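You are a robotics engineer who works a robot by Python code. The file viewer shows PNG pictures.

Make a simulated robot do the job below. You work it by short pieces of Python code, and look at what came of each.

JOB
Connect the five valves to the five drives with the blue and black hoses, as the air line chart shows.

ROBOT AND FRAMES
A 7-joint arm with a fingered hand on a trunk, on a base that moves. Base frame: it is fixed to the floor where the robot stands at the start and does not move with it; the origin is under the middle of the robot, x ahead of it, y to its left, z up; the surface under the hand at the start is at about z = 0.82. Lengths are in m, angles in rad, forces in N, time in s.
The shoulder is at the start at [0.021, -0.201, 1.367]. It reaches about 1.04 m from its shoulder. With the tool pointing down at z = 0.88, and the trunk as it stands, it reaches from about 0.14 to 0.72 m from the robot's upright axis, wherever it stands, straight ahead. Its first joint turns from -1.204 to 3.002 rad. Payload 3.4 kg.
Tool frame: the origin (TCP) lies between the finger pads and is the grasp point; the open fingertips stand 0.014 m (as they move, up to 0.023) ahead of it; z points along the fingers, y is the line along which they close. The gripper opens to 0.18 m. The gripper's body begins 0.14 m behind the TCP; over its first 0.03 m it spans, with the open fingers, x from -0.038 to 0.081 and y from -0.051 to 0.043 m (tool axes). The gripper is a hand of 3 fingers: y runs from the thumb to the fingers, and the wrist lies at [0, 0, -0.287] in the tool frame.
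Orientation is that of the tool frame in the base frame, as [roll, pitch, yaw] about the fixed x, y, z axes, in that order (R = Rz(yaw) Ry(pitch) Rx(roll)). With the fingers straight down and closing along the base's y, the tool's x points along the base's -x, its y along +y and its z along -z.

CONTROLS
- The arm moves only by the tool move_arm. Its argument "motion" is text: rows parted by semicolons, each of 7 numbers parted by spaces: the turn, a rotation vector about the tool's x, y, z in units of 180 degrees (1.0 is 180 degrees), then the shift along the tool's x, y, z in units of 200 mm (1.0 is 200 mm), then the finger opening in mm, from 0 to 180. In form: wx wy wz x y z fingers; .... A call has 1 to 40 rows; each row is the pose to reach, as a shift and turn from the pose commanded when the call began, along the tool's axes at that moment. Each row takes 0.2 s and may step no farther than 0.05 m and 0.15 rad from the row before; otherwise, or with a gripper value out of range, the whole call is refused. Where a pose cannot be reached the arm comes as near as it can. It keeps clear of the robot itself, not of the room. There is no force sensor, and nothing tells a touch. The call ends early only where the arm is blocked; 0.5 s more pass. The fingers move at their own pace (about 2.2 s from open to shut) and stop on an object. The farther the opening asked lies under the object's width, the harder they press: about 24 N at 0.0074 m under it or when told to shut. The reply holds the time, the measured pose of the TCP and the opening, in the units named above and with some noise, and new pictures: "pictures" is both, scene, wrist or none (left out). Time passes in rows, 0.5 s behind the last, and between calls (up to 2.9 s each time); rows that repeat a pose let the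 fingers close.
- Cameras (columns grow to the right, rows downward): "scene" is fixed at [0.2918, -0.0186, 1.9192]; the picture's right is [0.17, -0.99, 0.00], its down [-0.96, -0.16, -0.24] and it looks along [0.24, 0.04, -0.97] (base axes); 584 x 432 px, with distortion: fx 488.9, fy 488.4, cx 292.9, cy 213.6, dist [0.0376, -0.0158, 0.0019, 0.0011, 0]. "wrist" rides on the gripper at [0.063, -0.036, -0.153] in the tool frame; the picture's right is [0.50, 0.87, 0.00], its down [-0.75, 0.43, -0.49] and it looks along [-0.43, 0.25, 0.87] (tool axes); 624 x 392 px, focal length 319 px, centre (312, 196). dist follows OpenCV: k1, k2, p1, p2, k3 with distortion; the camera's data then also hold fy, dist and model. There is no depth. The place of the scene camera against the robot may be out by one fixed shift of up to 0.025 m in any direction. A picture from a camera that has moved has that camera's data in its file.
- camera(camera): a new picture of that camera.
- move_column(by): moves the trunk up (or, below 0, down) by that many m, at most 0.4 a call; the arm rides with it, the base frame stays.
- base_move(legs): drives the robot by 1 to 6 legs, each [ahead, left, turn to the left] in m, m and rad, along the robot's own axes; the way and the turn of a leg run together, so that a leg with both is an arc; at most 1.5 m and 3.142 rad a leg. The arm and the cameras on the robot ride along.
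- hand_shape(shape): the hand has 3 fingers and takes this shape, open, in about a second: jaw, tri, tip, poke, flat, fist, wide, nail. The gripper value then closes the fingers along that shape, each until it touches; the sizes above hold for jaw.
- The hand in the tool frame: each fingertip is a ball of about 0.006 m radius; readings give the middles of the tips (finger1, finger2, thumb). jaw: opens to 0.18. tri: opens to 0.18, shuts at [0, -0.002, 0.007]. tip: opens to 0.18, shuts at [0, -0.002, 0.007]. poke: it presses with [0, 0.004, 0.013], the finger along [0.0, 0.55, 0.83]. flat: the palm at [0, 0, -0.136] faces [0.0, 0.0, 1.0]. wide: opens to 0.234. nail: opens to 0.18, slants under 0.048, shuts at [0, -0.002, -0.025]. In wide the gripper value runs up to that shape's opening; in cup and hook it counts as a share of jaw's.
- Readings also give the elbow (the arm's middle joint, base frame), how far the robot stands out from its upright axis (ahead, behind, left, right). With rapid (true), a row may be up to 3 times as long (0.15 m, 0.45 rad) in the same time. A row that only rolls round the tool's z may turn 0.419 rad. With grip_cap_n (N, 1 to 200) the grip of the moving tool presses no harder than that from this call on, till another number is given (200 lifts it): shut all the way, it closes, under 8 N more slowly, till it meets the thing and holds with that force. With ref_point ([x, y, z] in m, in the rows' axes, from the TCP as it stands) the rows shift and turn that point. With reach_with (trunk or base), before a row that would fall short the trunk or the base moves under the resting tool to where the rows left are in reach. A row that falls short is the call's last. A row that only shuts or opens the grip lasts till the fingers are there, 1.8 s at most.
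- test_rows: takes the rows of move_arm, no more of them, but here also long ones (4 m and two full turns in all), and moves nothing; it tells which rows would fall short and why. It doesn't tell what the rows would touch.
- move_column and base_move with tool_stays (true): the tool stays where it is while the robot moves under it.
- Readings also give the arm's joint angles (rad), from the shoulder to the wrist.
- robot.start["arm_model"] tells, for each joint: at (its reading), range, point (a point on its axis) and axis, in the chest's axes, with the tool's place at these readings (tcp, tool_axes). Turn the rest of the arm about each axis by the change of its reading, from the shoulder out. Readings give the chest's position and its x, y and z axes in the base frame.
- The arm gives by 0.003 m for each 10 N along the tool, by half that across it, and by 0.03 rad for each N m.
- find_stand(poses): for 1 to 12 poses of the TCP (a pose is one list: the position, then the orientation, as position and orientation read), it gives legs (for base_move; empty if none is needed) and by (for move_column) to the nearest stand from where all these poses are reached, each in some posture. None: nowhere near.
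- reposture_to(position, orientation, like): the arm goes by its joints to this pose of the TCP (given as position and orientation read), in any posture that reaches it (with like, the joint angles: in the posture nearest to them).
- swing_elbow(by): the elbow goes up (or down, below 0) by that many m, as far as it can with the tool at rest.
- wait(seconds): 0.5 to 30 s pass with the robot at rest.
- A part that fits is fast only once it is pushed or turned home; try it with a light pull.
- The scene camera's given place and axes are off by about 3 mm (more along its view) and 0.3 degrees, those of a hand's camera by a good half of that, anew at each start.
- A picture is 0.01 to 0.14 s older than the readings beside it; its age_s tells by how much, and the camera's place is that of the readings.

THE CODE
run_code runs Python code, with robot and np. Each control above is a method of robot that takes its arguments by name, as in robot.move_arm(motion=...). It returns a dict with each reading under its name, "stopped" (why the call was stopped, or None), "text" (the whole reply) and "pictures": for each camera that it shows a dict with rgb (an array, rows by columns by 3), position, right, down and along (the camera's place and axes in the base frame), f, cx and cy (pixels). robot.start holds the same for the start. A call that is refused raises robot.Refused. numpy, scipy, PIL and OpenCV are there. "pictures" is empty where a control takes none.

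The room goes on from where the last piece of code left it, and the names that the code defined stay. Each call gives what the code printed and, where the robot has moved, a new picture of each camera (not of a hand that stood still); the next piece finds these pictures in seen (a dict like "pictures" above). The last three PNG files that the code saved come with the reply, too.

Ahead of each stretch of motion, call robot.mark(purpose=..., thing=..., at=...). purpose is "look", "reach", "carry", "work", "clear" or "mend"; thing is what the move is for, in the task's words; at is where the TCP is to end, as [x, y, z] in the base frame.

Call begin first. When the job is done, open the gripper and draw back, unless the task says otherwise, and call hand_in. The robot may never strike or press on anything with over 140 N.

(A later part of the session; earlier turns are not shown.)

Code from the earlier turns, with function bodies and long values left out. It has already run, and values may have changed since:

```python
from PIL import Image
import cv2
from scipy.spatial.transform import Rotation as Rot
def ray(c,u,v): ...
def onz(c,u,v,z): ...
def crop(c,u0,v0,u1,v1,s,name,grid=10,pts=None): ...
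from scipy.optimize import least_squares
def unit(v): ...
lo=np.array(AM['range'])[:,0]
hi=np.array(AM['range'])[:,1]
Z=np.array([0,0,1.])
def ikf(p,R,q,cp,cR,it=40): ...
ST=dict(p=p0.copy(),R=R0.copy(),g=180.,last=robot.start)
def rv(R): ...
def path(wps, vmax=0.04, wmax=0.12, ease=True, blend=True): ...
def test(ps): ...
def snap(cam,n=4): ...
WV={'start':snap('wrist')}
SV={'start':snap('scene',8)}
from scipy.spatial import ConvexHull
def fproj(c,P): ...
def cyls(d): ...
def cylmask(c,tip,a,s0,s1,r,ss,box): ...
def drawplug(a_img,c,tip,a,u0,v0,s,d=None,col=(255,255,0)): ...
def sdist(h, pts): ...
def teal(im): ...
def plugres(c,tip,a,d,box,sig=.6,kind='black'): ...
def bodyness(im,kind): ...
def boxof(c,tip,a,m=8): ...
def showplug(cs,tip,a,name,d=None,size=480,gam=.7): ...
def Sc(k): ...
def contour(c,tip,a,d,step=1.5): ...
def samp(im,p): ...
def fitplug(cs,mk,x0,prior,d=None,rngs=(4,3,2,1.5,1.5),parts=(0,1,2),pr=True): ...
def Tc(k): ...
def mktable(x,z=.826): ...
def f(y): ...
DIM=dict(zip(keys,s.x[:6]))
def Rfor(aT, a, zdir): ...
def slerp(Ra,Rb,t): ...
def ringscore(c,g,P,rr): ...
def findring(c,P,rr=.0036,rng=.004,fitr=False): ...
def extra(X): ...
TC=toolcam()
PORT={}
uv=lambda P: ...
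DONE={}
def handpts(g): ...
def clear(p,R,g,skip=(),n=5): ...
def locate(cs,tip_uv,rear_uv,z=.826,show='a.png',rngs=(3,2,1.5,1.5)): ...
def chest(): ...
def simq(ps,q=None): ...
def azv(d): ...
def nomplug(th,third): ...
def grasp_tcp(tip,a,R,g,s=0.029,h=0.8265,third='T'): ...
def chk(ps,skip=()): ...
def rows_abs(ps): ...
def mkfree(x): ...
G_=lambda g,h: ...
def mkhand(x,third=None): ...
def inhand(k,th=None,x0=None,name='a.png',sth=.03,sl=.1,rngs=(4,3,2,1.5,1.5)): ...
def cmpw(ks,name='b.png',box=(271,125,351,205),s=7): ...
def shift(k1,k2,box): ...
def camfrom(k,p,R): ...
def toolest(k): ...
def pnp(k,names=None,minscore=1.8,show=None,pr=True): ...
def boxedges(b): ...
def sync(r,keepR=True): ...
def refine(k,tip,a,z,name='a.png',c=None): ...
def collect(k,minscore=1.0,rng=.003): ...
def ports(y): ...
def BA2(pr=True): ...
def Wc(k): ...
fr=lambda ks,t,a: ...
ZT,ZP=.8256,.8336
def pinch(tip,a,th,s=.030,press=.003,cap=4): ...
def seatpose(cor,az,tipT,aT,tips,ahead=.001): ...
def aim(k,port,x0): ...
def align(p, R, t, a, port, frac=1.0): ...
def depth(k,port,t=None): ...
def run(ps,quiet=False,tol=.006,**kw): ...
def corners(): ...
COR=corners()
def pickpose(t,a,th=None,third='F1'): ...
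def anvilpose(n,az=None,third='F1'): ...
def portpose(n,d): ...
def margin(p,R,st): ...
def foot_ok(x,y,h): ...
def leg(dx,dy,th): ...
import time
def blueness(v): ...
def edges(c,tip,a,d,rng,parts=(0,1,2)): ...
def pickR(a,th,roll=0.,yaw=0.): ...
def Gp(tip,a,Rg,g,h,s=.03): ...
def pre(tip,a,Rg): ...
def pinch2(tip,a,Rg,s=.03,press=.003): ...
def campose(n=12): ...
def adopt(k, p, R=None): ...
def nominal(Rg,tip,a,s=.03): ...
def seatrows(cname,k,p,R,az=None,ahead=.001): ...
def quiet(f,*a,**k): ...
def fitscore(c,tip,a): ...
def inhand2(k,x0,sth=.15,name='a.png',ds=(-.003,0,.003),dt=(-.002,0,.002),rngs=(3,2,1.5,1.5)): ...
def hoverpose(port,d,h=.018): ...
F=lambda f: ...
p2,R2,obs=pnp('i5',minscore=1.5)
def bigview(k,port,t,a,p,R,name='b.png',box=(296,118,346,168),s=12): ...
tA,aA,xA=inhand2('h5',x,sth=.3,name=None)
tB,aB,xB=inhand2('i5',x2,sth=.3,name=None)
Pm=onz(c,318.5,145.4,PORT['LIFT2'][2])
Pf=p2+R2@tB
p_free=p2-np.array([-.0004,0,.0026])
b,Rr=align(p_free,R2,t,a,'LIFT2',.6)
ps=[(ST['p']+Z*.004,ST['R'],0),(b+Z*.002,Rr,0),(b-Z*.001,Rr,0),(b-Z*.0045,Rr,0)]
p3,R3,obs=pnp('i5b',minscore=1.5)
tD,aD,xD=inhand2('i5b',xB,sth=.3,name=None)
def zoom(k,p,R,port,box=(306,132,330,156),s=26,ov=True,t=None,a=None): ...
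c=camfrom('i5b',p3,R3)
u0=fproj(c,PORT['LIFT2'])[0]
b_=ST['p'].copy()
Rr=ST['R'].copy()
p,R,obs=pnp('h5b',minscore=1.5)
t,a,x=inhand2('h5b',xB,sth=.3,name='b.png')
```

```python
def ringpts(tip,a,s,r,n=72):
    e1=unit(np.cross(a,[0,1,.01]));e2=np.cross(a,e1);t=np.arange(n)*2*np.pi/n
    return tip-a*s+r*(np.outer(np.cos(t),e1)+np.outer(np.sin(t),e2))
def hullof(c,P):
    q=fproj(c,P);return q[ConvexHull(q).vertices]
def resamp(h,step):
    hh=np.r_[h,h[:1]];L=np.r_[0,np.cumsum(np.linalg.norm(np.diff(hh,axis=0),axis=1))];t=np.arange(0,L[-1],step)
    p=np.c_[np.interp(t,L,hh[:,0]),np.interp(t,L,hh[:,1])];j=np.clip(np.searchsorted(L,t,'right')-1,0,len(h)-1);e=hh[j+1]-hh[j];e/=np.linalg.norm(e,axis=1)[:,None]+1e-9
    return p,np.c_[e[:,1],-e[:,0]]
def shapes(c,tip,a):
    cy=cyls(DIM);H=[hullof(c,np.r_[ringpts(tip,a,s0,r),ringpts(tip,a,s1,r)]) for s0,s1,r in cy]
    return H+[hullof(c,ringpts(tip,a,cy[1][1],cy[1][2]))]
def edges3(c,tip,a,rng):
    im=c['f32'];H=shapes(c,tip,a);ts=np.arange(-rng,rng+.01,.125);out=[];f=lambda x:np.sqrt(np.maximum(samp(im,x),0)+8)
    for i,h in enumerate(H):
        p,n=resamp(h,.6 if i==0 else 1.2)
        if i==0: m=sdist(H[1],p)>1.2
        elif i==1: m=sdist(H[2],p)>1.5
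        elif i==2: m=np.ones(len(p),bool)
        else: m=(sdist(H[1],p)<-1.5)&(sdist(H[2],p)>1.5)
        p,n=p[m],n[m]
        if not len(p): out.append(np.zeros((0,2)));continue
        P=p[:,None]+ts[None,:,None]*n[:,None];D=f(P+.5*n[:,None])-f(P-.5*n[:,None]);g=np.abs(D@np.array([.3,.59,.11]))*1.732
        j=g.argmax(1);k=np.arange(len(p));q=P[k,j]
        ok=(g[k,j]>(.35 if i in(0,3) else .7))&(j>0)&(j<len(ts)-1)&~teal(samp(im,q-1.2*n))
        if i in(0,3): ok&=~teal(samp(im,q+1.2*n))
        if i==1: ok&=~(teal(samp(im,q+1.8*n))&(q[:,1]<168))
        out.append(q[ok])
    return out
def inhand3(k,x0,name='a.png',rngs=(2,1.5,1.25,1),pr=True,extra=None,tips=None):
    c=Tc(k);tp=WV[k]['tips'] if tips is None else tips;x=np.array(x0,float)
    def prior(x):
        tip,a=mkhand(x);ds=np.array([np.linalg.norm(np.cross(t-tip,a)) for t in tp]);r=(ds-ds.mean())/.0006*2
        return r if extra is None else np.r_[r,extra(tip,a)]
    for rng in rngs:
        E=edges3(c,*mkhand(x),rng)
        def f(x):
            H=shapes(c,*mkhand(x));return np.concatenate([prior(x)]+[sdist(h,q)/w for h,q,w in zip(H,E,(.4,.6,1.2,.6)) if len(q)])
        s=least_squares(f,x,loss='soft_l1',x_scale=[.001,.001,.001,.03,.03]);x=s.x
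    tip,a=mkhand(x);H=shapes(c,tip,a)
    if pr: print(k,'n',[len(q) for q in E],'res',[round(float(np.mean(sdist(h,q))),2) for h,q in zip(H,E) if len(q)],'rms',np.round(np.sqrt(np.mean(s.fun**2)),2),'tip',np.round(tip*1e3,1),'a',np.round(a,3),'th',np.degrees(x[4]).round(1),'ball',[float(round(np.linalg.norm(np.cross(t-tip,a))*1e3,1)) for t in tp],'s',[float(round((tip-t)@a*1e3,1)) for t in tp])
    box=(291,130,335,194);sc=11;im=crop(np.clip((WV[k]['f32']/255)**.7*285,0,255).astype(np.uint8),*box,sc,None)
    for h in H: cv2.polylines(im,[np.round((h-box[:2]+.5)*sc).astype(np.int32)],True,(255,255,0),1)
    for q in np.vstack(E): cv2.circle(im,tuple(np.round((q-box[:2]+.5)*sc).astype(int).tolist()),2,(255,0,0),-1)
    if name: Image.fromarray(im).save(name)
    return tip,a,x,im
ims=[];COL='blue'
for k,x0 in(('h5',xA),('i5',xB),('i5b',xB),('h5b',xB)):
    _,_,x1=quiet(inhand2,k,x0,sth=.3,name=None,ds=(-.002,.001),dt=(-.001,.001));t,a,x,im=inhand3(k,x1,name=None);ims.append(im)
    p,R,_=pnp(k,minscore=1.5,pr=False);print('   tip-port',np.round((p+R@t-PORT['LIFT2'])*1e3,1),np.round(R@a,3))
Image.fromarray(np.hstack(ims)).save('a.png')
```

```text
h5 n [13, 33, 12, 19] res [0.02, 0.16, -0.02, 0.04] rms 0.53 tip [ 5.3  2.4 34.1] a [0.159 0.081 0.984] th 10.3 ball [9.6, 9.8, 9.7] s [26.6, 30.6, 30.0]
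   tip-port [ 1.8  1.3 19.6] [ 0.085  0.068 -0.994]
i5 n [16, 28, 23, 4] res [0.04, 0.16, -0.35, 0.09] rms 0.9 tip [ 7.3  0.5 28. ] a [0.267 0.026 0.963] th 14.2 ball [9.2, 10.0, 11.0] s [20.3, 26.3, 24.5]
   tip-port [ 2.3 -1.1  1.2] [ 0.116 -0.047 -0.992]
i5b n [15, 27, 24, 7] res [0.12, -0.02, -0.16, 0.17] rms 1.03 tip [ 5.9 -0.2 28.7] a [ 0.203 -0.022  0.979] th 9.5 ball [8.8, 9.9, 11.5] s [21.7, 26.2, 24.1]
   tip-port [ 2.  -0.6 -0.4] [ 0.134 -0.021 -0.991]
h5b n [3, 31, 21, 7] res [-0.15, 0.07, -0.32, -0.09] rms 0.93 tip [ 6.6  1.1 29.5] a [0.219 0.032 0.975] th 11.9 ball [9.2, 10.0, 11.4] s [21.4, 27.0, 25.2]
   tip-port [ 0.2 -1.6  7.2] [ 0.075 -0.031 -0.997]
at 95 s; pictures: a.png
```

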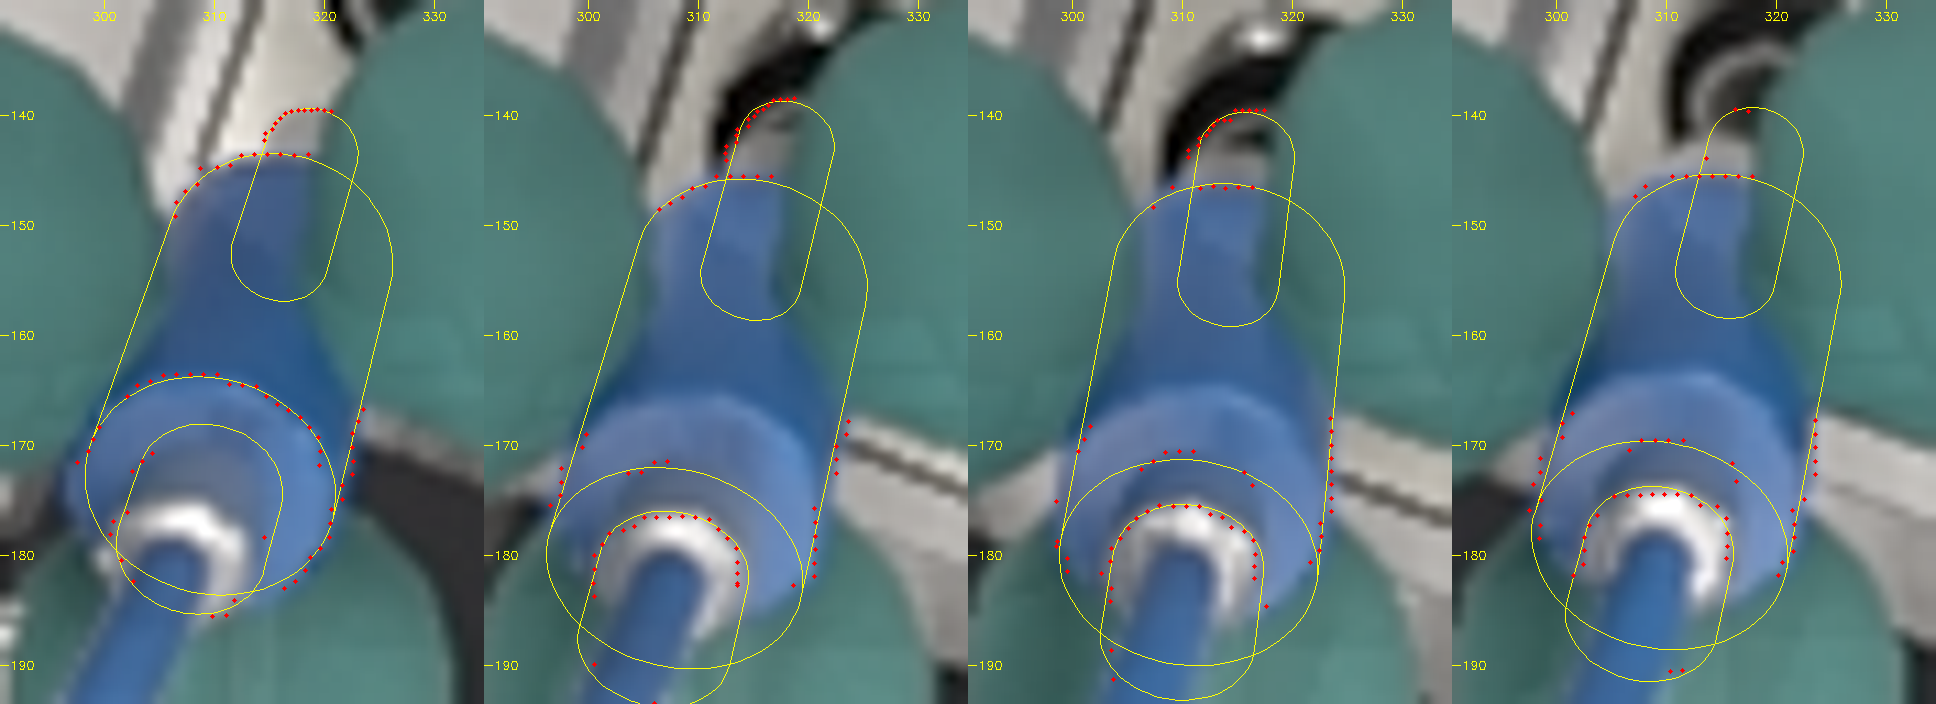

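```python
from scipy.ndimage import map_coordinates,gaussian_filter
def maps(c):
    im=c['f32'];r,g,b=im[...,0],im[...,1],im[...,2];L=np.sqrt(im@np.array([.3,.59,.11])+8);T=teal(im).astype(float)
    if COL=='blue': B=np.clip(((b-g)/(b+20)-.05)/.15,0,1)
    else: B=np.clip((105-im.max(2))/40,0,1)*(1-T)
    return B,T,L
def mc(M,p): return map_coordinates(M,[p[:,1],p[:,0]],order=1,mode='nearest')
def coarse(k,x0,sig=(.0015,.0015,.002,.06,.06),n=500,seed=0):
    c=Tc(k);B,T,L=maps(c);tp=WV[k]['tips'];rs=np.random.RandomState(seed);cy=cyls(DIM)[1]
    def sc(x):
        tip,a=mkhand(x);rear=ringpts(tip,a,cy[1],cy[2],24);h=hullof(c,np.r_[ringpts(tip,a,cy[0],cy[2],24),rear]);p,nn=resamp(h,2.)
        s=((mc(B,p-1.3*nn)-mc(B,p+1.3*nn))*(1-mc(T,p-1.3*nn))).sum()
        p,nn=resamp(hullof(c,rear),2.);m=nn[:,1]<-.45;d=(mc(L,p[m]-.9*nn[m])-mc(L,p[m]+.9*nn[m]));s+=min(abs(np.clip(d,-1.2,1.2).sum()),12)
        ds=np.array([np.linalg.norm(np.cross(t-tip,a)) for t in tp]);return s-.5*(((ds-ds.mean())/.0007)**2).sum()
    mu=np.array(x0,float);C=np.diag(np.array(sig)**2)
    for it in range(6):
        X=rs.multivariate_normal(mu,C,n if it==0 else n//4);S=np.array([sc(x) for x in X]);e=X[np.argsort(-S)[:max(14,len(X)//14)]];mu=e.mean(0);C=np.cov(e.T)*1.5+np.diag((np.array(sig)*.04)**2)
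    return mu,sc(mu)
ims=[];t0_=time.time()
for k in('h5','i5','i5b','h5b'):
    x1,s=coarse(k,np.r_[.001,.0005,.0055,0,np.radians(13)]);t,a,x,im=inhand3(k,x1,name=None,rngs=(1.25,1,1));ims.append(im)
    p,R,_=pnp(k,minscore=1.5,pr=False);print('   score',round(s,1),'tip px',fproj(TC,t)[0].round(1),'tip-port',np.round((p+R@t-PORT['LIFT2'])*1e3,1),np.round(R@a,3))
Image.fromarray(np.hstack(ims)).save('a.png');print(time.time()-t0_)
```

```text
h5 n [13, 31, 11, 19] res [0.02, 0.15, -0.03, 0.03] rms 0.54 tip [ 5.3  2.4 34.1] a [0.159 0.082 0.984] th 10.3 ball [9.6, 9.8, 9.7] s [26.6, 30.6, 30.0]
   score 35.2 tip px [318.8 143.2] tip-port [ 1.8  1.3 19.6] [ 0.085  0.068 -0.994]
i5 n [10, 26, 10, 18] res [0.05, -0.04, -0.12, 0.04] rms 0.69 tip [ 4.   1.3 31.8] a [0.116 0.045 0.992] th 7.1 ball [9.5, 10.1, 11.2] s [24.6, 27.9, 27.6]
   score 36.1 tip px [316.3 145.3] tip-port [ 2.5  2.9 -1.8] [ 0.122  0.107 -0.987]
i5b n [12, 30, 20, 18] res [0.07, 0.29, -0.08, 0.18] rms 0.95 tip [ 2.5 -0.1 30.6] a [0.048 0.009 0.999] th 2.6 ball [9.0, 10.6, 10.8] s [24.4, 26.0, 25.7]
   score 29.8 tip px [313.1 147.1] tip-port [ 2.6  3.  -1.6] [ 0.127  0.137 -0.982]
h5b n [4, 30, 20, 19] res [-0.05, 0.23, -0.32, 0.1] rms 0.84 tip [ 3.4  2.2 32.5] a [0.077 0.074 0.994] th 5.9 ball [9.4, 10.5, 11.3] s [25.1, 28.1, 28.0]
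   score 33.8 tip px [317.  146.5] tip-port [-0.1  2.2  4.8] [ 0.056  0.117 -0.992]
5.967742204666138
at 95 s; pictures: a.png
```

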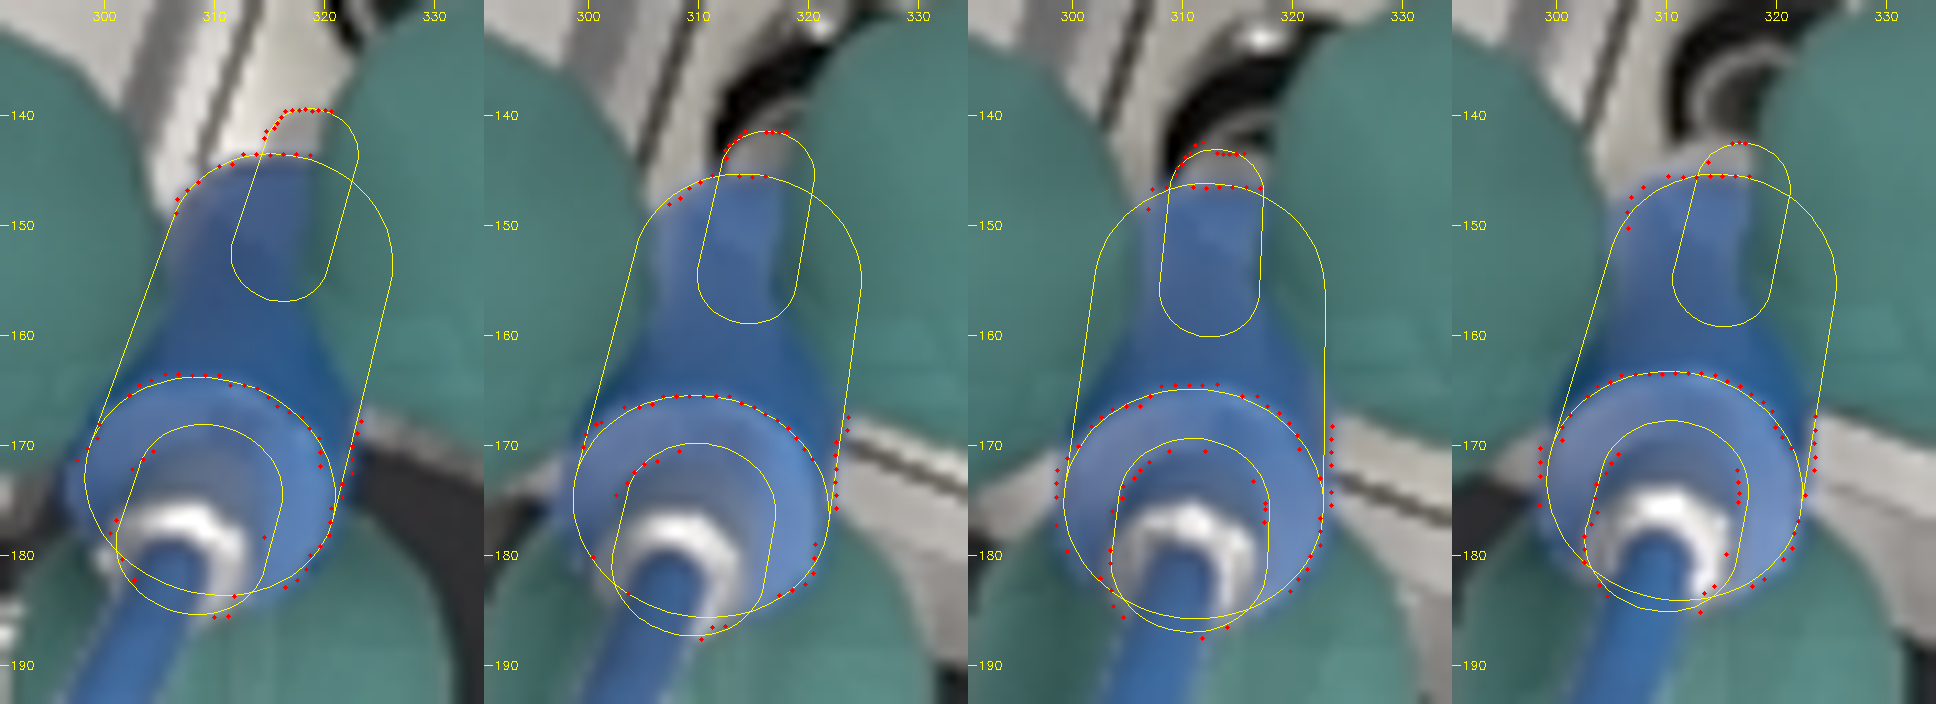

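```python
def portfit(k,p,R,port,t,a,pr=True):
    c=camfrom(k,p,R);B,T,L=maps(c);H=shapes(Tc(k),t,a);P=PORT[port];rs=np.arange(.0026,.0052,.0001);pts=[]
    for d in range(0,360,8):
        q=fproj(c,P+np.outer(rs,azv(d)))
        if mc(T,q).max()>.05 or min(sdist(h,q).min() for h in H[:2])<1: continue
        l=mc(L,q);j=l.argmax()
        if 2<j<len(rs)-3 and l[j]-max(l[0],l[-1])>1: w=np.maximum(l-(l[j]+max(l[0],l[-1]))/2,0);pts.append(azv(d)[:2]*(w@rs/w.sum()))
    if len(pts)<6: 
        if pr: print('ring points',len(pts))
        return P
    pts=np.array(pts);s=least_squares(lambda x:np.r_[(np.linalg.norm(pts-x,axis=1)-.00383)/.0002,x/.0006],[0,0],x_scale=.001,loss='soft_l1')
    if pr: print('ring points',len(pts),'port shift mm',np.round(s.x*1e3,2))
    return P+np.r_[s.x,0]
def onray(px,t,dd=0.):
    o,r=ray(TC,*px);return o+r*((t-o)@r+dd)
def entry(p,R,t,a,P,frac=.8):
    # commanded pose with the tip at the mouth, and the camera's line of sight to the tip (scaled to 1 down)
    dR=Rot.from_rotvec(np.cross(R@a,-Z)*frac).as_matrix();Rn=dR@R;los=Rn@unit(t-TC['position']);los=los/-los[2]
    return ST['p']+(P-Rn@t-p),dR@ST['R'],los
for k in('h5',): 
    p_,R_,_=pnp(k,minscore=1.5,pr=False);portfit(k,p_,R_,'LIFT2',tA,aA)
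P=portfit('h5b',p,R,'LIFT2',t,a);t_=onray((315.8,146.3),t,-.0017);print(t_,np.round((p+R@t_-P)*1e3,1))
b,Rr,los=entry(p,R,t_,a,P);print(np.round((b-ST['p'])*1e3,1),np.round(rv(Rr@ST['R'].T)*1e3),los)
tip_in=t_.copy()
ps=[(b-los*.005,slerp(ST['R'],Rr,.6),0),(b-los*.004,Rr,0)]
r=run(ps);WV['h5c']=snap('wrist',8)
x1,s=coarse('h5c',x);t,a,x,im=inhand3('h5c',x1,name=None,rngs=(1.25,1,1));p,R,_=pnp('h5c',minscore=1.5,pr=False);P=portfit('h5c',p,R,'LIFT2',t,a)
print('tip px',fproj(TC,t)[0].round(1),'port px',fproj(camfrom('h5c',p,R),P)[0].round(1),'tip-port',np.round((p+R@tip_in-P)*1e3,1),R@a,'vs cmd',np.round((p-ST['p'])*1e3,1))
Image.fromarray(np.hstack([zoom('h5c',p,R,'LIFT2',ov=False),zoom('h5c',p,R,'LIFT2',t=t,a=a)])).save('a.png')
```

```text
ring points 20 port shift mm [0.2  0.17]
ring points 11 port shift mm [0.17 0.24]
[0.0036 0.0012 0.0309] [0.5 1.3 6.4]
[ 0.9  1.6 -6.2] [-94.  45.  -0.] [-0.0607  0.4486 -1.    ]
t 95.7 pos [ 0.4754 -0.0944  0.904 ] err mm [0.4 0.9 0.4] rot [-1.4  0.1 -4. ] w 0.0157 q [ 1.42  2.16 -2.03  2.38  1.11 -0.99 -1.81] 
tips [[10.1, 4.1, 6.6], [-8.4, 4.1, 5.0], [-0.4, -11.0, 5.6]] chest z 1.3421
h5c n [0, 27, 12, 20] res [0.19, -0.15, 0.02] rms 0.76 tip [-0.4  2.3 26.8] a [-0.082  0.108  0.991] th -1.0 ball [9.7, 10.6, 11.1] s [20.7, 20.8, 22.5]
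ring points 5
tip px [314.  155.1] port px [317.1 145.1] tip-port [ 0.7 -0.7  4.1] [ 0.0001  0.1861 -0.9825] vs cmd [-1.   1.   2.1]
at 96 s; pictures: scene, wrist, a.png
```

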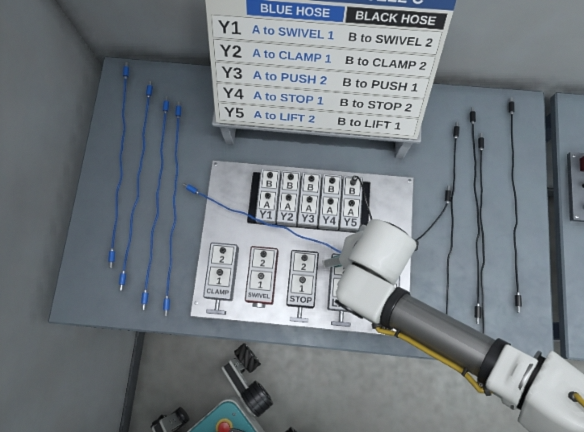

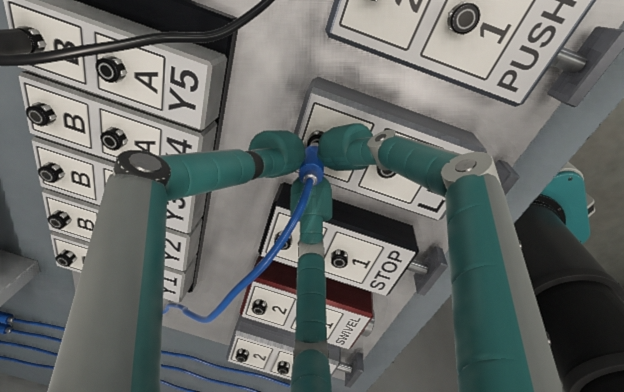

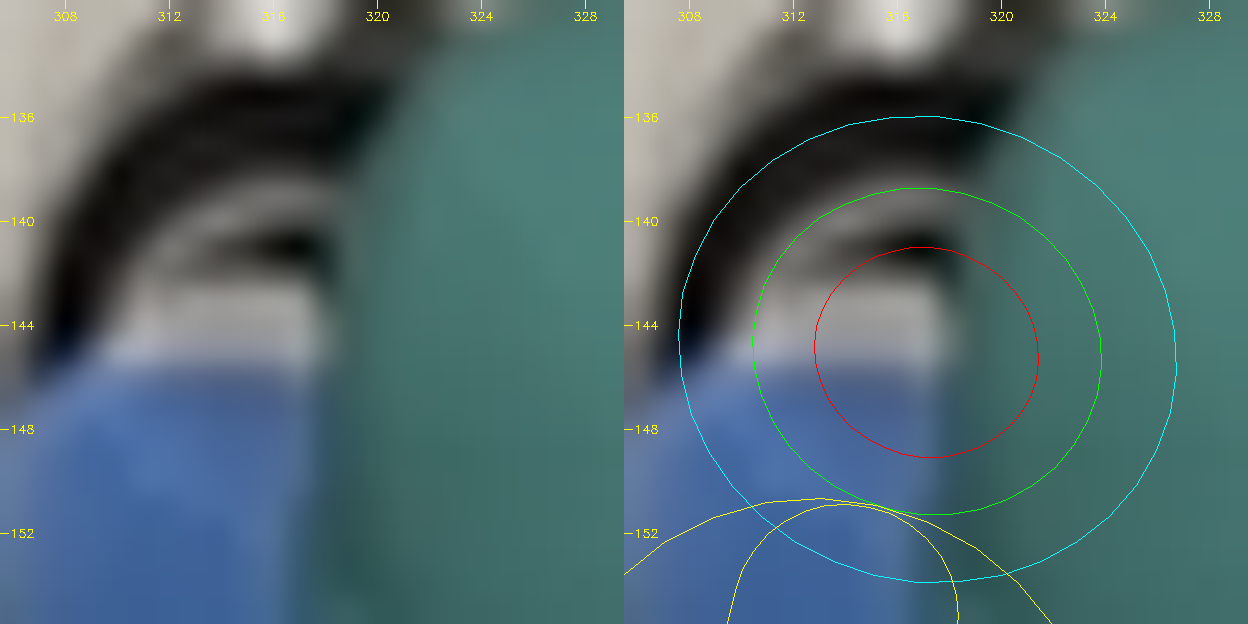

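```python
a=np.array([.04,.05,.998]);a=unit(a);t_=onray((314.4,146.3),tip_in);tip_in=t_.copy();P=PORT['LIFT2']+[.0002,.0001,0]
b,Rr,los=entry(p,R,t_,a,P,frac=0);print(np.round((p+R@t_-P)*1e3,1),np.round((b-ST['p'])*1e3,1),R@a)
h=los*[1,1,0]
def entryrows(b,Rr,los,start=.004):
    h=los*[1,1,0];return [(b-los*start,Rr,0),(b-los*.002,Rr,0),(b,Rr,0),(b+los*.0015,Rr,0),(b+h*.001-Z*.003,Rr,0),(b-Z*.0045,Rr,0)]
r=run(entryrows(b,Rr,los));WV['i5c']=snap('wrist',6);p3,R3=depth('i5c','LIFT2');cmpw(['h5c','i5c'],box=(296,126,336,190),s=9)
```

```text
[ 1.3 -0.5  4.2] [-1.3  0.5 -4.2] [ 0.0415  0.0579 -0.9975]
t 97.1 pos [ 0.4733 -0.0953  0.8985] err mm [-0.4 -0.5  3.6] rot [-2.2  2.2 -2.8] w 0.0148 q [ 1.41  2.15 -2.05  2.38  1.09 -0.97 -1.8 ] 
tips [[9.5, 4.3, 5.8], [-8.4, 4.1, 5.0], [0.2, -10.1, 4.6]] chest z 1.3421
i5c tip-port [ 0.2 -0.7 -3.1] give [-0.9  0.3  3.5] rings 8
at 97 s; pictures: scene, wrist, b.png
```

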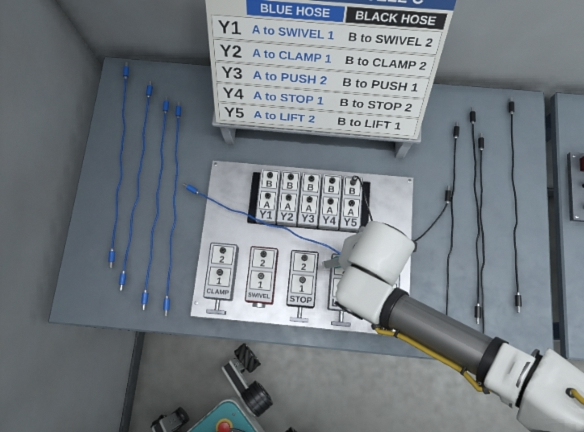

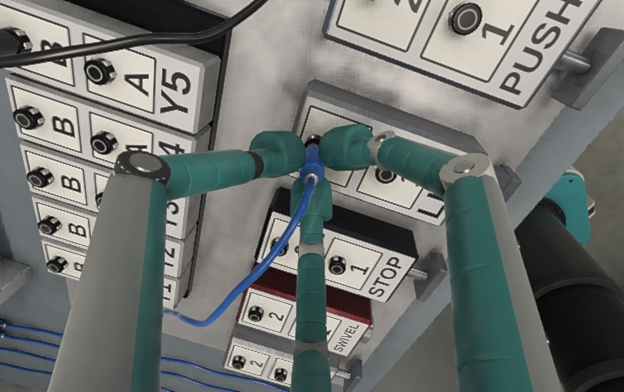

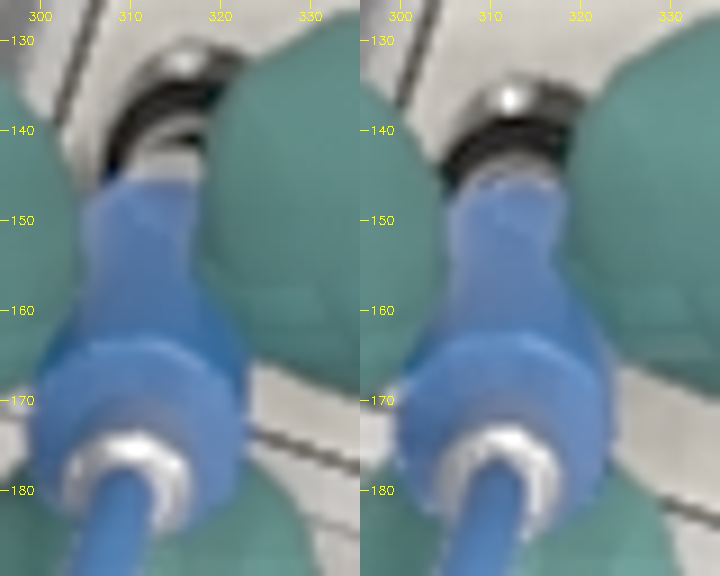

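```python
robot.mark(purpose='work',thing='push the blue plug into LIFT 2',at=(b-Z*.016).tolist())
b=b+np.array([-.0002,.0005,0])
r=run([(b-Z*d,Rr,0) for d in(.007,.011,.015,.019,.022)],tol=.02,grip_cap_n=24);WV['i5d']=snap('wrist',6);p3,R3=depth('i5d','LIFT2')
cmpw(['i5c','i5d','i3d','i3e'],box=(296,126,336,190),s=9)
```

```text
t 98.5 pos [ 0.4744 -0.093   0.8859] err mm [0.9 1.3 8.5] rot [-2.6 -0.8 -4.1] w 0.0167 q [ 1.4   2.13 -2.07  2.36  1.07 -0.94 -1.78] 
tips [[8.9, 5.5, 5.1], [-6.6, 2.8, 4.6], [0.4, -9.2, 4.0]] chest z 1.3379
i5d tip-port [  1.3   0.1 -15.7] give [0.2 0.6 8.4] rings 8
at 98 s; pictures: scene, wrist, b.png
```

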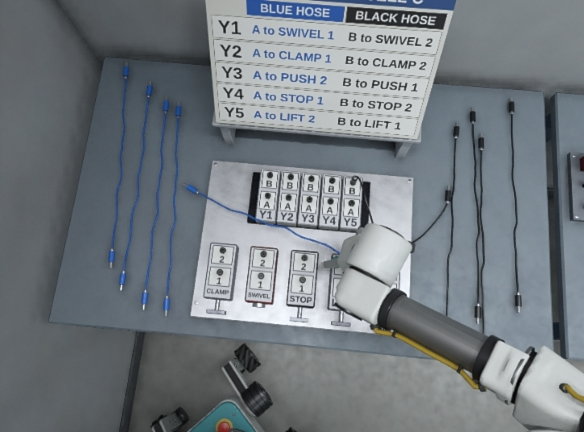

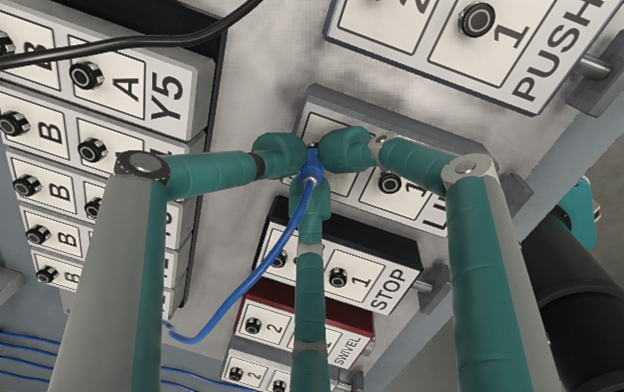

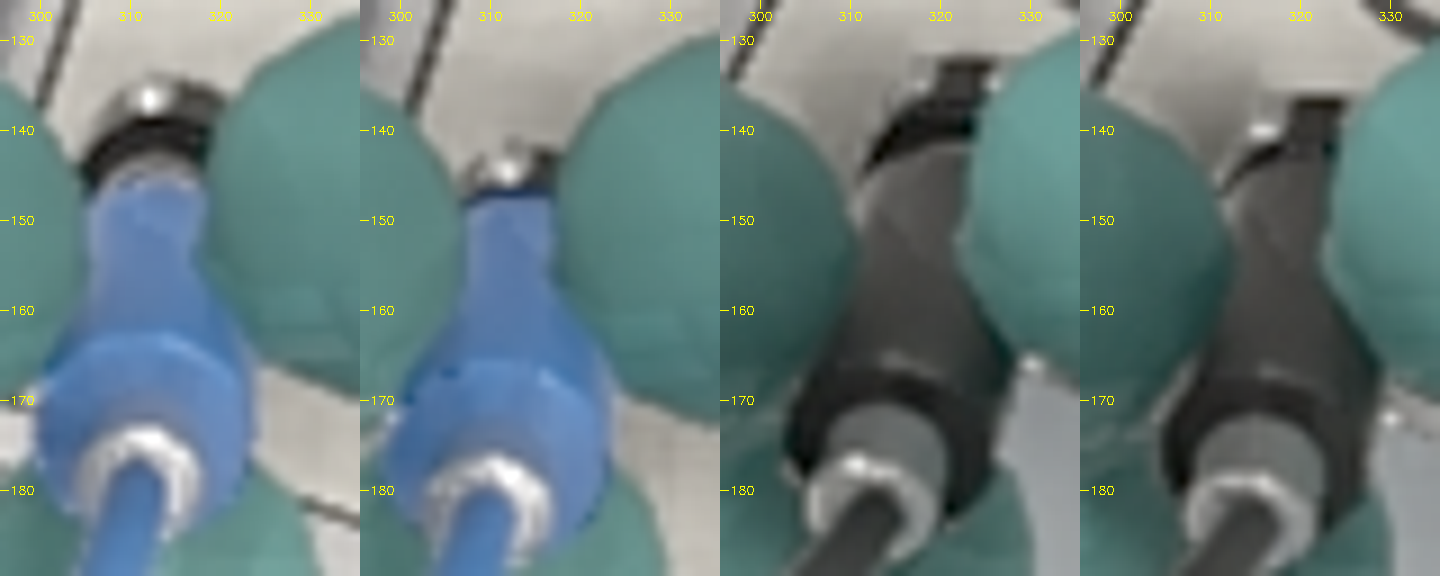

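```python
r=run([(b-Z*d,Rr,0) for d in(.016,.012)],tol=.02);WV['i5e']=snap('wrist',4);p3,R3=depth('i5e','LIFT2');cmpw(['i5d','i5e'],box=(296,126,336,190),s=7)
SV['i5e']=snap('scene',8);cs=Sc('i5e');tf,af=locate([cs],(183,185),(198,193),ZT,show='a.png');print(tf,uv(tf),np.degrees(np.arctan2(af[1],af[0])))
for th in(37,43,48):
    for yaw in(0,-8):
        Rg=pickR(af,th,0,yaw);print(th,yaw,clear(Gp(tf,af,Rg,22,0),Rg,22,n=4))
```

```text
t 99.2 pos [ 0.4745 -0.0939  0.8867] err mm [ 1.   0.4 -0.7] rot [-3.7  5.4 -6.5] w 0.016 q [ 1.4   2.13 -2.06  2.37  1.08 -0.95 -1.78] 
tips [[8.9, 5.5, 5.1], [-6.6, 2.8, 4.6], [0.4, -9.2, 4.0]] chest z 1.3373
i5e tip-port [  1.2  -0.  -14. ] give [0.4 0.5 0.1] rings 10
edges [[2, 17, 4]] rms 0.35
[0.5965 0.2973 0.8256] [0.6159 0.2546 0.8256] 78.54852975111667
37 0 [(-3.6, 'plate', 'F2.0.8'), (1.7, 'table', 'F2.0.3'), (26.1, 'fY1A', 'body'), (26.2, 'valves', 'body')]
37 -8 [(-3.6, 'plate', 'F2.0.8'), (1.7, 'table', 'F2.0.3'), (27.9, 'valves', 'body'), (33.8, 'vbase', 'F2.2.2')]
43 0 [(-1.0, 'plate', 'F2.0.8'), (2.8, 'table', 'T.0.3'), (43.0, 'valves', 'body'), (43.3, 'fY1A', 'body')]
43 -8 [(-1.4, 'plate', 'F2.0.7'), (2.8, 'table', 'T.0.3'), (42.2, 'vbase', 'F2.2.0'), (43.1, 'valves', 'F2.2.5')]
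48 0 [(1.2, 'plate', 'F2.0.8'), (3.7, 'table', 'T.0.3'), (51.1, 'vbase', 'F2.2.0'), (51.4, 'CLAMP', 'T.2.0')]
48 -8 [(0.3, 'plate', 'F2.0.7'), (3.7, 'table', 'T.0.3'), (47.5, 'CLAMP', 'T.2.0'), (48.2, 'vbase', 'F2.2.0')]
at 99 s; pictures: scene, wrist, b.png, a.png
```

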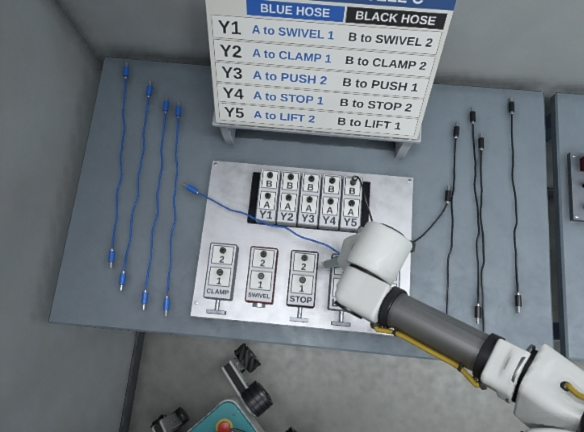

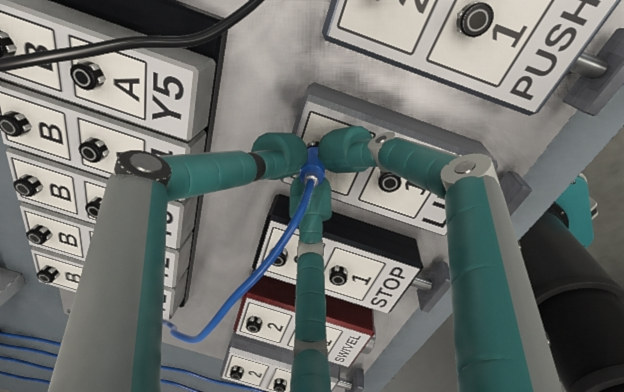

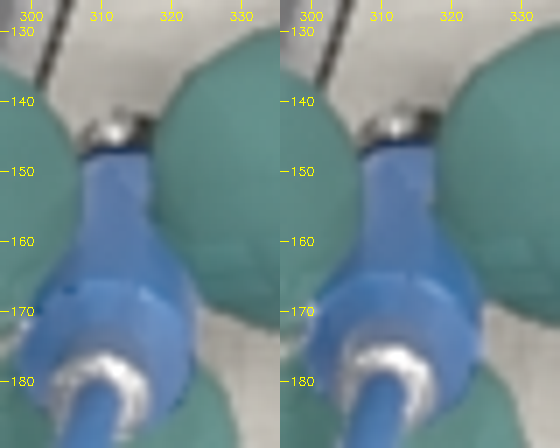

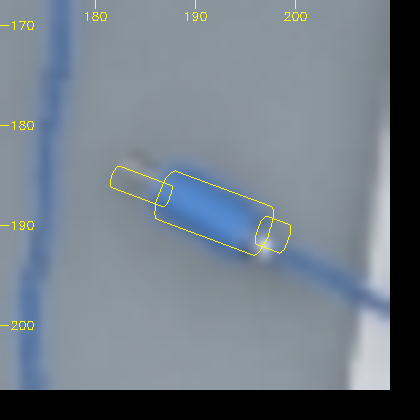

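```python
DONE['LIFT2']='blue'
print(np.round(lo,2),np.round(hi,2))
def manual(c,tip_uv,rear_uv,z):
    t=onz(c,*tip_uv,z);r_=onz(c,*rear_uv,z);a=unit(t-r_);return (t+r_)/2+a*.0212,a
tf,af=manual(cs,(182.5,183.3),(198.3,192.6),ZT);showplug([cs],tf,af,'a.png',size=420);print(tf,np.degrees(np.arctan2(af[1],af[0])))
TIPC=np.array([.005,.002,.033]);AC=unit([.16,.08,.984])
def nomseat(cname,th=42,az=None):
    cor,a0=COR[cname];a=azv(a0 if az is None else az);R=pickR(a,th);return Gp(cor+a*.029+Z*.0053,a,R,16,0),R
def nomhover(port,d,h=.018):
    R=Rfor(AC,-Z,azv(d));return PORT[port]+Z*h-R@TIPC,R
def longtest(wps):
    ps=[];p0,R0=ST['p'],ST['R']
    for p,R,g in wps:
        n=int(np.ceil(np.linalg.norm(rv(R0.T@R))/1.2+1e-6))
        ps+=[(p0+(p-p0)*(i+1)/n,slerp(R0,R,(i+1)/n),g) for i in range(n)];p0,R0=p,R
    return test(ps).split('\n')[0]+' /%d'%len(ps)
Rg=pickR(af,47);pp=pre(tf,af,Rg);up=ST['p']+Z*.08
print(np.degrees(rv(ST['R'].T@Rg)))
W=[(up,ST['R'],28),(pp+[-.02,-.05,.09],slerp(ST['R'],Rg,.85),26),(pp,Rg,26)]
print(longtest(W))
pS,RS=nomseat('valvesNL');print(longtest(W+[(pp+Z*.05,Rg,11),(pS,RS,11)]),clear(pS-Z*.0065,RS,19,n=3))
for d in(139,170,200,229):
    ph,Ri=nomhover('Y5A',d);print(d,longtest(W+[(pp+Z*.05,Rg,11),(pS,RS,11),(pS+Z*.06,RS,0),(ph,Ri,0)]),clear(ph-Z*.034,Ri,8,skip=('fY5A','valves'),n=3),clear(ph-Z*.034,Ri,28,skip=('fY5A','valves'),n=1))
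```

```text
[-1.15 -0.4  -2.57  0.03 -2.86 -2.01 -3.  ] [2.97 2.57 2.57 2.51 2.86 2.01 3.  ]
[0.6008 0.2966 0.8256] 68.37203482507793
[-49.5608 -15.1415 157.3065]
every row is in reach /5
every row is in reach /8 [(4.6, 'valves', 'F2.0.0'), (10.3, 'SWIVEL', 'F2.1.0'), (18.1, 'fSWIVEL2', 'F2.1.0')]
139 would fall short: row 10 (row 10: joint 7 at its end (1 is at the shoulder); short by 0.084 m and 0.436 rad; another posture of the arm reaches the last pose; with reach_with the robot looks for a place from which the rows are in reach) /10 [(21.9, 'plugY5B', 'F1.0.8'), (24.4, 'fY4A', 'T.0.3'), (27.8, 'fY5B', 'F1.0.3')] [(18.1, 'fY4A', 'T.0.0')]
170 would fall short: row 10 (row 10: joint 7 at its end (1 is at the shoulder); short by 0.123 m and 0.716 rad; another posture of the arm reaches the last pose; with reach_with the robot looks for a place from which the rows are in reach) /10 [(0.9, 'plugY5B', 'F1.1.0'), (19.8, 'fY5B', 'F1.0.7'), (23.7, 'fY4A', 'T.0.3')] [(1.4, 'plugY5B', 'F1.0.8')]
200 would fall short: row 10, 11 (row 10: joint 3, 7 at its end (1 is at the shoulder); short by 0.035 m and 0.244 rad; another posture of the arm reaches the last pose; with reach_with the robot looks for a place from which the rows are in reach) /11 [(-3.0, 'plugY5B', 'F1.1.0'), (19.1, 'fY5B', 'F1.0.7'), (27.2, 'fY4A', 'T.0.3')] [(-2.8, 'plugY5B', 'F1.0.8')]
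229 would fall short: row 10, 11 (row 10: joint 3, 7 at its end (1 is at the shoulder); short by 0.046 m and 0.401 rad; another posture of the arm reaches the last pose; with reach_with the robot looks for a place from which the rows are in reach) /11 [(17.1, 'plugY5B', 'F1.0.8'), (25.0, 'fY5B', 'F1.0.5'), (26.1, 'fY4A', 'F1.0.3')] [(17.5, 'plugY5B', 'F1.0.5')]
at 99 s; pictures: scene, wrist, a.png
```

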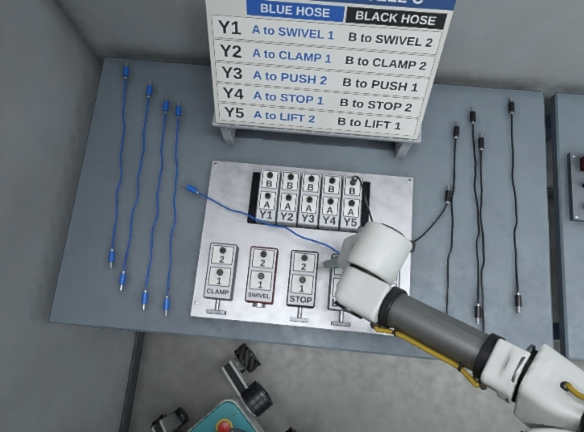

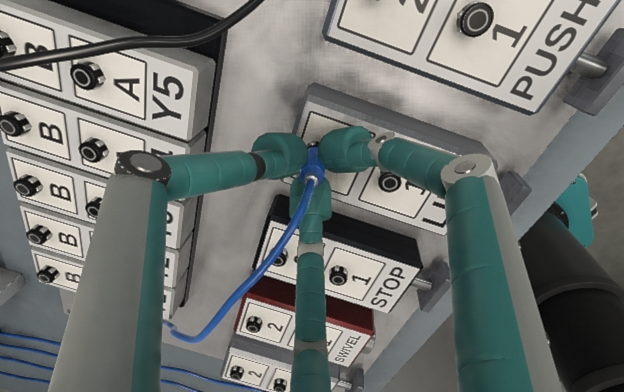

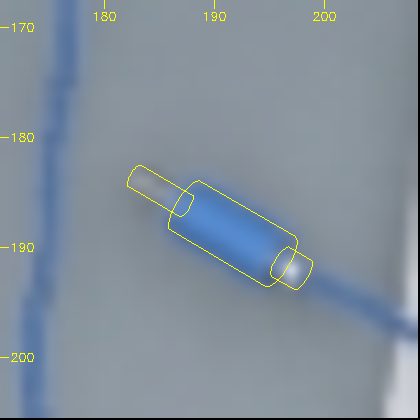

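```python
def simq(wps,q=None,cp=None,pr=True,p0=None,R0=None):
    cp_,cR=chest();cp_=cp_ if cp is None else cp;q=np.array(ST['last']['joint angles']) if q is None else q.copy();p0=ST['p'] if p0 is None else p0;R0=ST['R'] if R0 is None else R0;worst=9
    for p,R,g in wps:
        n=int(np.ceil(max(np.linalg.norm(rv(R0.T@R))/.15,np.linalg.norm(p-p0)/.04,1)));em=0
        for i in range(n):
            q,e,P=ikf(p0+(p-p0)*(i+1)/n,slerp(R0,R,(i+1)/n),q,cp_,cR,it=12);em=max(em,e);worst=min(worst,np.minimum(q-lo,hi-q).min())
        p0,R0=p,R
        if pr: print(np.round(q,2),'err',round(em,3),'elbow',np.round(P[3],2))
    return q,worst
for d in(139,229,260):
    ph,Ri=nomhover('Y5A',d);print(d);simq(W+[(pS,RS,11),(pS+Z*.06,RS,0),(ph,Ri,0)])
```

```text
139
[ 1.35  2.22 -1.78  2.44  1.31 -1.1  -1.89] err 0.0 elbow [ 0.21 -0.37  1.38]
[ 1.3   1.67 -1.85  2.14  1.25 -0.4   0.81] err 0.0 elbow [ 0.38 -0.26  1.33]
[ 0.9   1.42 -1.75  1.82 -0.05 -0.17  2.44] err 0.0 elbow [ 0.42 -0.2   1.28]
[ 0.02  0.32 -0.28  1.9  -0.55 -2.01  2.67] err 0.014 elbow [ 0.21 -0.05  0.97]
[ 0.09  0.1  -0.08  1.97 -0.81 -1.97  2.34] err 0.0 elbow [0.16 0.02 0.96]
[ 1.    0.29  1.37  1.41 -0.95 -1.98  1.11] err 0.029 elbow [0.4  0.13 1.15]
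229
[ 1.35  2.22 -1.78  2.44  1.31 -1.1  -1.89] err 0.0 elbow [ 0.21 -0.37  1.38]
[ 1.3   1.67 -1.85  2.14  1.25 -0.4   0.81] err 0.0 elbow [ 0.38 -0.26  1.33]
[ 0.9   1.42 -1.75  1.82 -0.05 -0.17  2.44] err 0.0 elbow [ 0.42 -0.2   1.28]
[ 0.02  0.32 -0.28  1.9  -0.55 -2.01  2.67] err 0.014 elbow [ 0.21 -0.05  0.97]
[ 0.09  0.1  -0.08  1.97 -0.81 -1.97  2.34] err 0.0 elbow [0.16 0.02 0.96]
[ 0.87  0.18  1.18  1.47 -0.96 -1.94 -0.32] err 0.083 elbow [0.36 0.15 1.11]
260
[ 1.35  2.22 -1.78  2.44  1.31 -1.1  -1.89] err 0.0 elbow [ 0.21 -0.37  1.38]
[ 1.3   1.67 -1.85  2.14  1.25 -0.4   0.81] err 0.0 elbow [ 0.38 -0.26  1.33]
[ 0.9   1.42 -1.75  1.82 -0.05 -0.17  2.44] err 0.0 elbow [ 0.42 -0.2   1.28]
[ 0.02  0.32 -0.28  1.9  -0.55 -2.01  2.67] err 0.014 elbow [ 0.21 -0.05  0.97]
[ 0.09  0.1  -0.08  1.97 -0.81 -1.97  2.34] err 0.0 elbow [0.16 0.02 0.96]
[-0.41  1.06  0.48  1.9   1.04 -1.89  0.62] err 0.25 elbow [ 0.32 -0.26  1.16]
at 99 s; pictures: none, as the robot has not moved
```

```python
for cn in('CLAMPFR','valvesNL','valvesNR','SWIVELFR'):
    pS,RS=nomseat(cn);W2=W+[(pp+Z*.05,Rg,11),(pS,RS,11)];print(cn,longtest(W2),clear(pS-Z*.0065,RS,19,n=3))
    for F1 in(64,184,304):
        ph,Ri=nomhover('Y5A',F1+180);mid=[]
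        if cn=='valvesNL': mid=[(pS+[.03,-.06,.06],pickR(azv(15),55),0)]
        print('   F1',F1,longtest(W2+[(pS+Z*.06,RS,0)]+mid+[(ph,Ri,0),(ph-Z*.04,Ri,0)])[:110],clear(ph-Z*.034,Ri,8,skip=('fY5A','valves'),n=2))
```

```text
CLAMPFR every row is in reach /8 [(-3.6, 'SWIVEL', 'T.0.5'), (0.0, 'fSWIVEL2', 'T.1.0'), (4.6, 'CLAMP', 'F2.0.0')]
   F1 64 every row is in reach /12 [(21.8, 'fY4A', 'F1.0.5'), (25.7, 'plugY5B', 'F1.0.7')]
   F1 184 every row is in reach /12 [(25.3, 'fY4A', 'F2.0.3'), (28.4, 'plugY5B', 'F2.0.5')]
   F1 304 would fall short: row 12, 13 (row 12: joint 7 at its end (1 is at the shoulder); short by 0.034 m and 0.367 ra [(22.7, 'plugY5B', 'T.0.8'), (26.2, 'fY4A', 'T.0.2')]
valvesNL every row is in reach /8 [(4.6, 'valves', 'F2.0.0'), (10.3, 'SWIVEL', 'F2.1.0'), (18.1, 'fSWIVEL2', 'F2.1.0')]
   F1 64 would fall short: row 10, 11 (row 10: joint 3, 7 at its end (1 is at the shoulder); short by 0.027 m and 0.419 [(21.8, 'fY4A', 'F1.0.5'), (25.7, 'plugY5B', 'F1.0.7')]
   F1 184 would fall short: row 10, 11 (row 10: joint 3, 7 at its end (1 is at the shoulder); short by 0.027 m and 0.419 [(25.3, 'fY4A', 'F2.0.3'), (28.4, 'plugY5B', 'F2.0.5')]
   F1 304 would fall short: row 10, 11, 12 (row 10: joint 3, 7 at its end (1 is at the shoulder); short by 0.027 m and 0 [(22.7, 'plugY5B', 'T.0.8'), (26.2, 'fY4A', 'T.0.2')]
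valvesNR every row is in reach /7 [(4.6, 'valves', 'T.0.0'), (10.3, 'LIFT', 'T.1.0'), (16.9, 'plugLIFT2', 'T.1.2')]
   F1 64 every row is in reach /10 [(21.8, 'fY4A', 'F1.0.5'), (25.7, 'plugY5B', 'F1.0.7')]
   F1 184 every row is in reach /12 [(25.3, 'fY4A', 'F2.0.3'), (28.4, 'plugY5B', 'F2.0.5')]
   F1 304 every row is in reach /11 [(22.7, 'plugY5B', 'T.0.8'), (26.2, 'fY4A', 'T.0.2')]
SWIVELFR every row is in reach /8 [(-3.6, 'STOP', 'T.0.5'), (-3.0, 'valves', 'F2.1.2'), (0.0, 'fSTOP2', 'T.1.0')]
   F1 64 every row is in reach /12 [(21.8, 'fY4A', 'F1.0.5'), (25.7, 'plugY5B', 'F1.0.7')]
   F1 184 every row is in reach /12 [(25.3, 'fY4A', 'F2.0.3'), (28.4, 'plugY5B', 'F2.0.5')]
   F1 304 would fall short: row 12, 13 (row 12: joint 7 at its end (1 is at the shoulder); short by 0.025 m and 0.384 ra [(22.7, 'plugY5B', 'T.0.8'), (26.2, 'fY4A', 'T.0.2')]
at 99 s; pictures: scene, wrist
```

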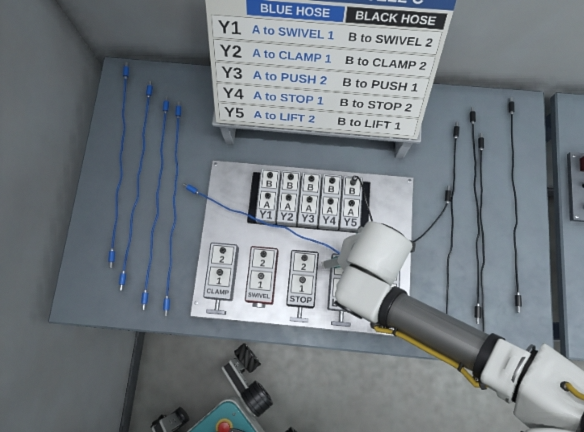

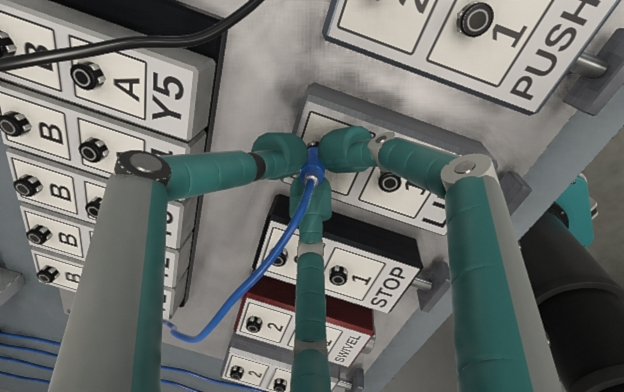

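```python
def chain(*segs):
    # each seg: list of rows, or (waypoints, kwargs); joined from the end of the one before
    sv=dict(ST);out=[]
    for s in segs:
        ps=path(s[0],**s[1]) if isinstance(s,tuple) else s
        out+=ps;ST['p'],ST['R'],ST['g']=ps[-1]
    ST.update(sv);return out
def release():
    p0,R0=ST['p'],ST['R'];return [(p0-Z*.001,R0,16),(p0,R0,28),(p0+Z*.012,R0,28)]
p0,R0=ST['p'].copy(),ST['R'].copy();Rg=pickR(af,47);pp=pre(tf,af,Rg);F=lambda f:slerp(R0,Rg,f)
rel=release();go=chain(rel,([(p0+Z*.085,R0,28),(np.array([.52,.02,1.0]),F(.45),28),(pp+[-.015,-.04,.075],F(.93),26),(pp,Rg,26)],dict(vmax=.04,wmax=.14)))
s=test(go);print(len(go),s[:200],chk(go[6:]))
if s.startswith('every'):
    robot.mark(purpose='clear',thing='blue plug in LIFT 2',at=(p0+Z*.08).tolist());run(go[:5],tol=.02,quiet=True)
    robot.mark(purpose='reach',thing='other plug of the first blue hose',at=Gp(tf,af,Rg,16,0).tolist());run(go[5:])
    WV['p5f']=snap('wrist');tf,af=refine('p5f',tf,af,ZT)
```

```text
28 every row is in reach
fingertips at the last pose, as now bent (base frame): [[0.59, 0.272, 0.859], [0.592, 0.259, 0.848], [0.579, 0.264, 0.849]] (12.6, 'plate', 'F2.0.3', 21)
t 106.7 pos [0.5884 0.261  0.8566] err mm [ 1.6 -0.5  3. ] rot [ 1.   0.9 -1.2] w 0.0269 q [ 1.06  1.43 -1.92  1.83 -0.16 -0.17  2.57] 
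tips [[17.1, 10.3, 6.2], [-17.2, 10.2, 7.2], [0.1, -19.2, 6.5]] chest z 1.3373
edges [[22, 54, 23]] rms 0.33
plug [0.6007 0.2983 0.8256] [0.374  0.9274 0.    ] moved mm [-0.2  1.7] deg -0.3
at 107 s; pictures: scene, wrist, a.png
```

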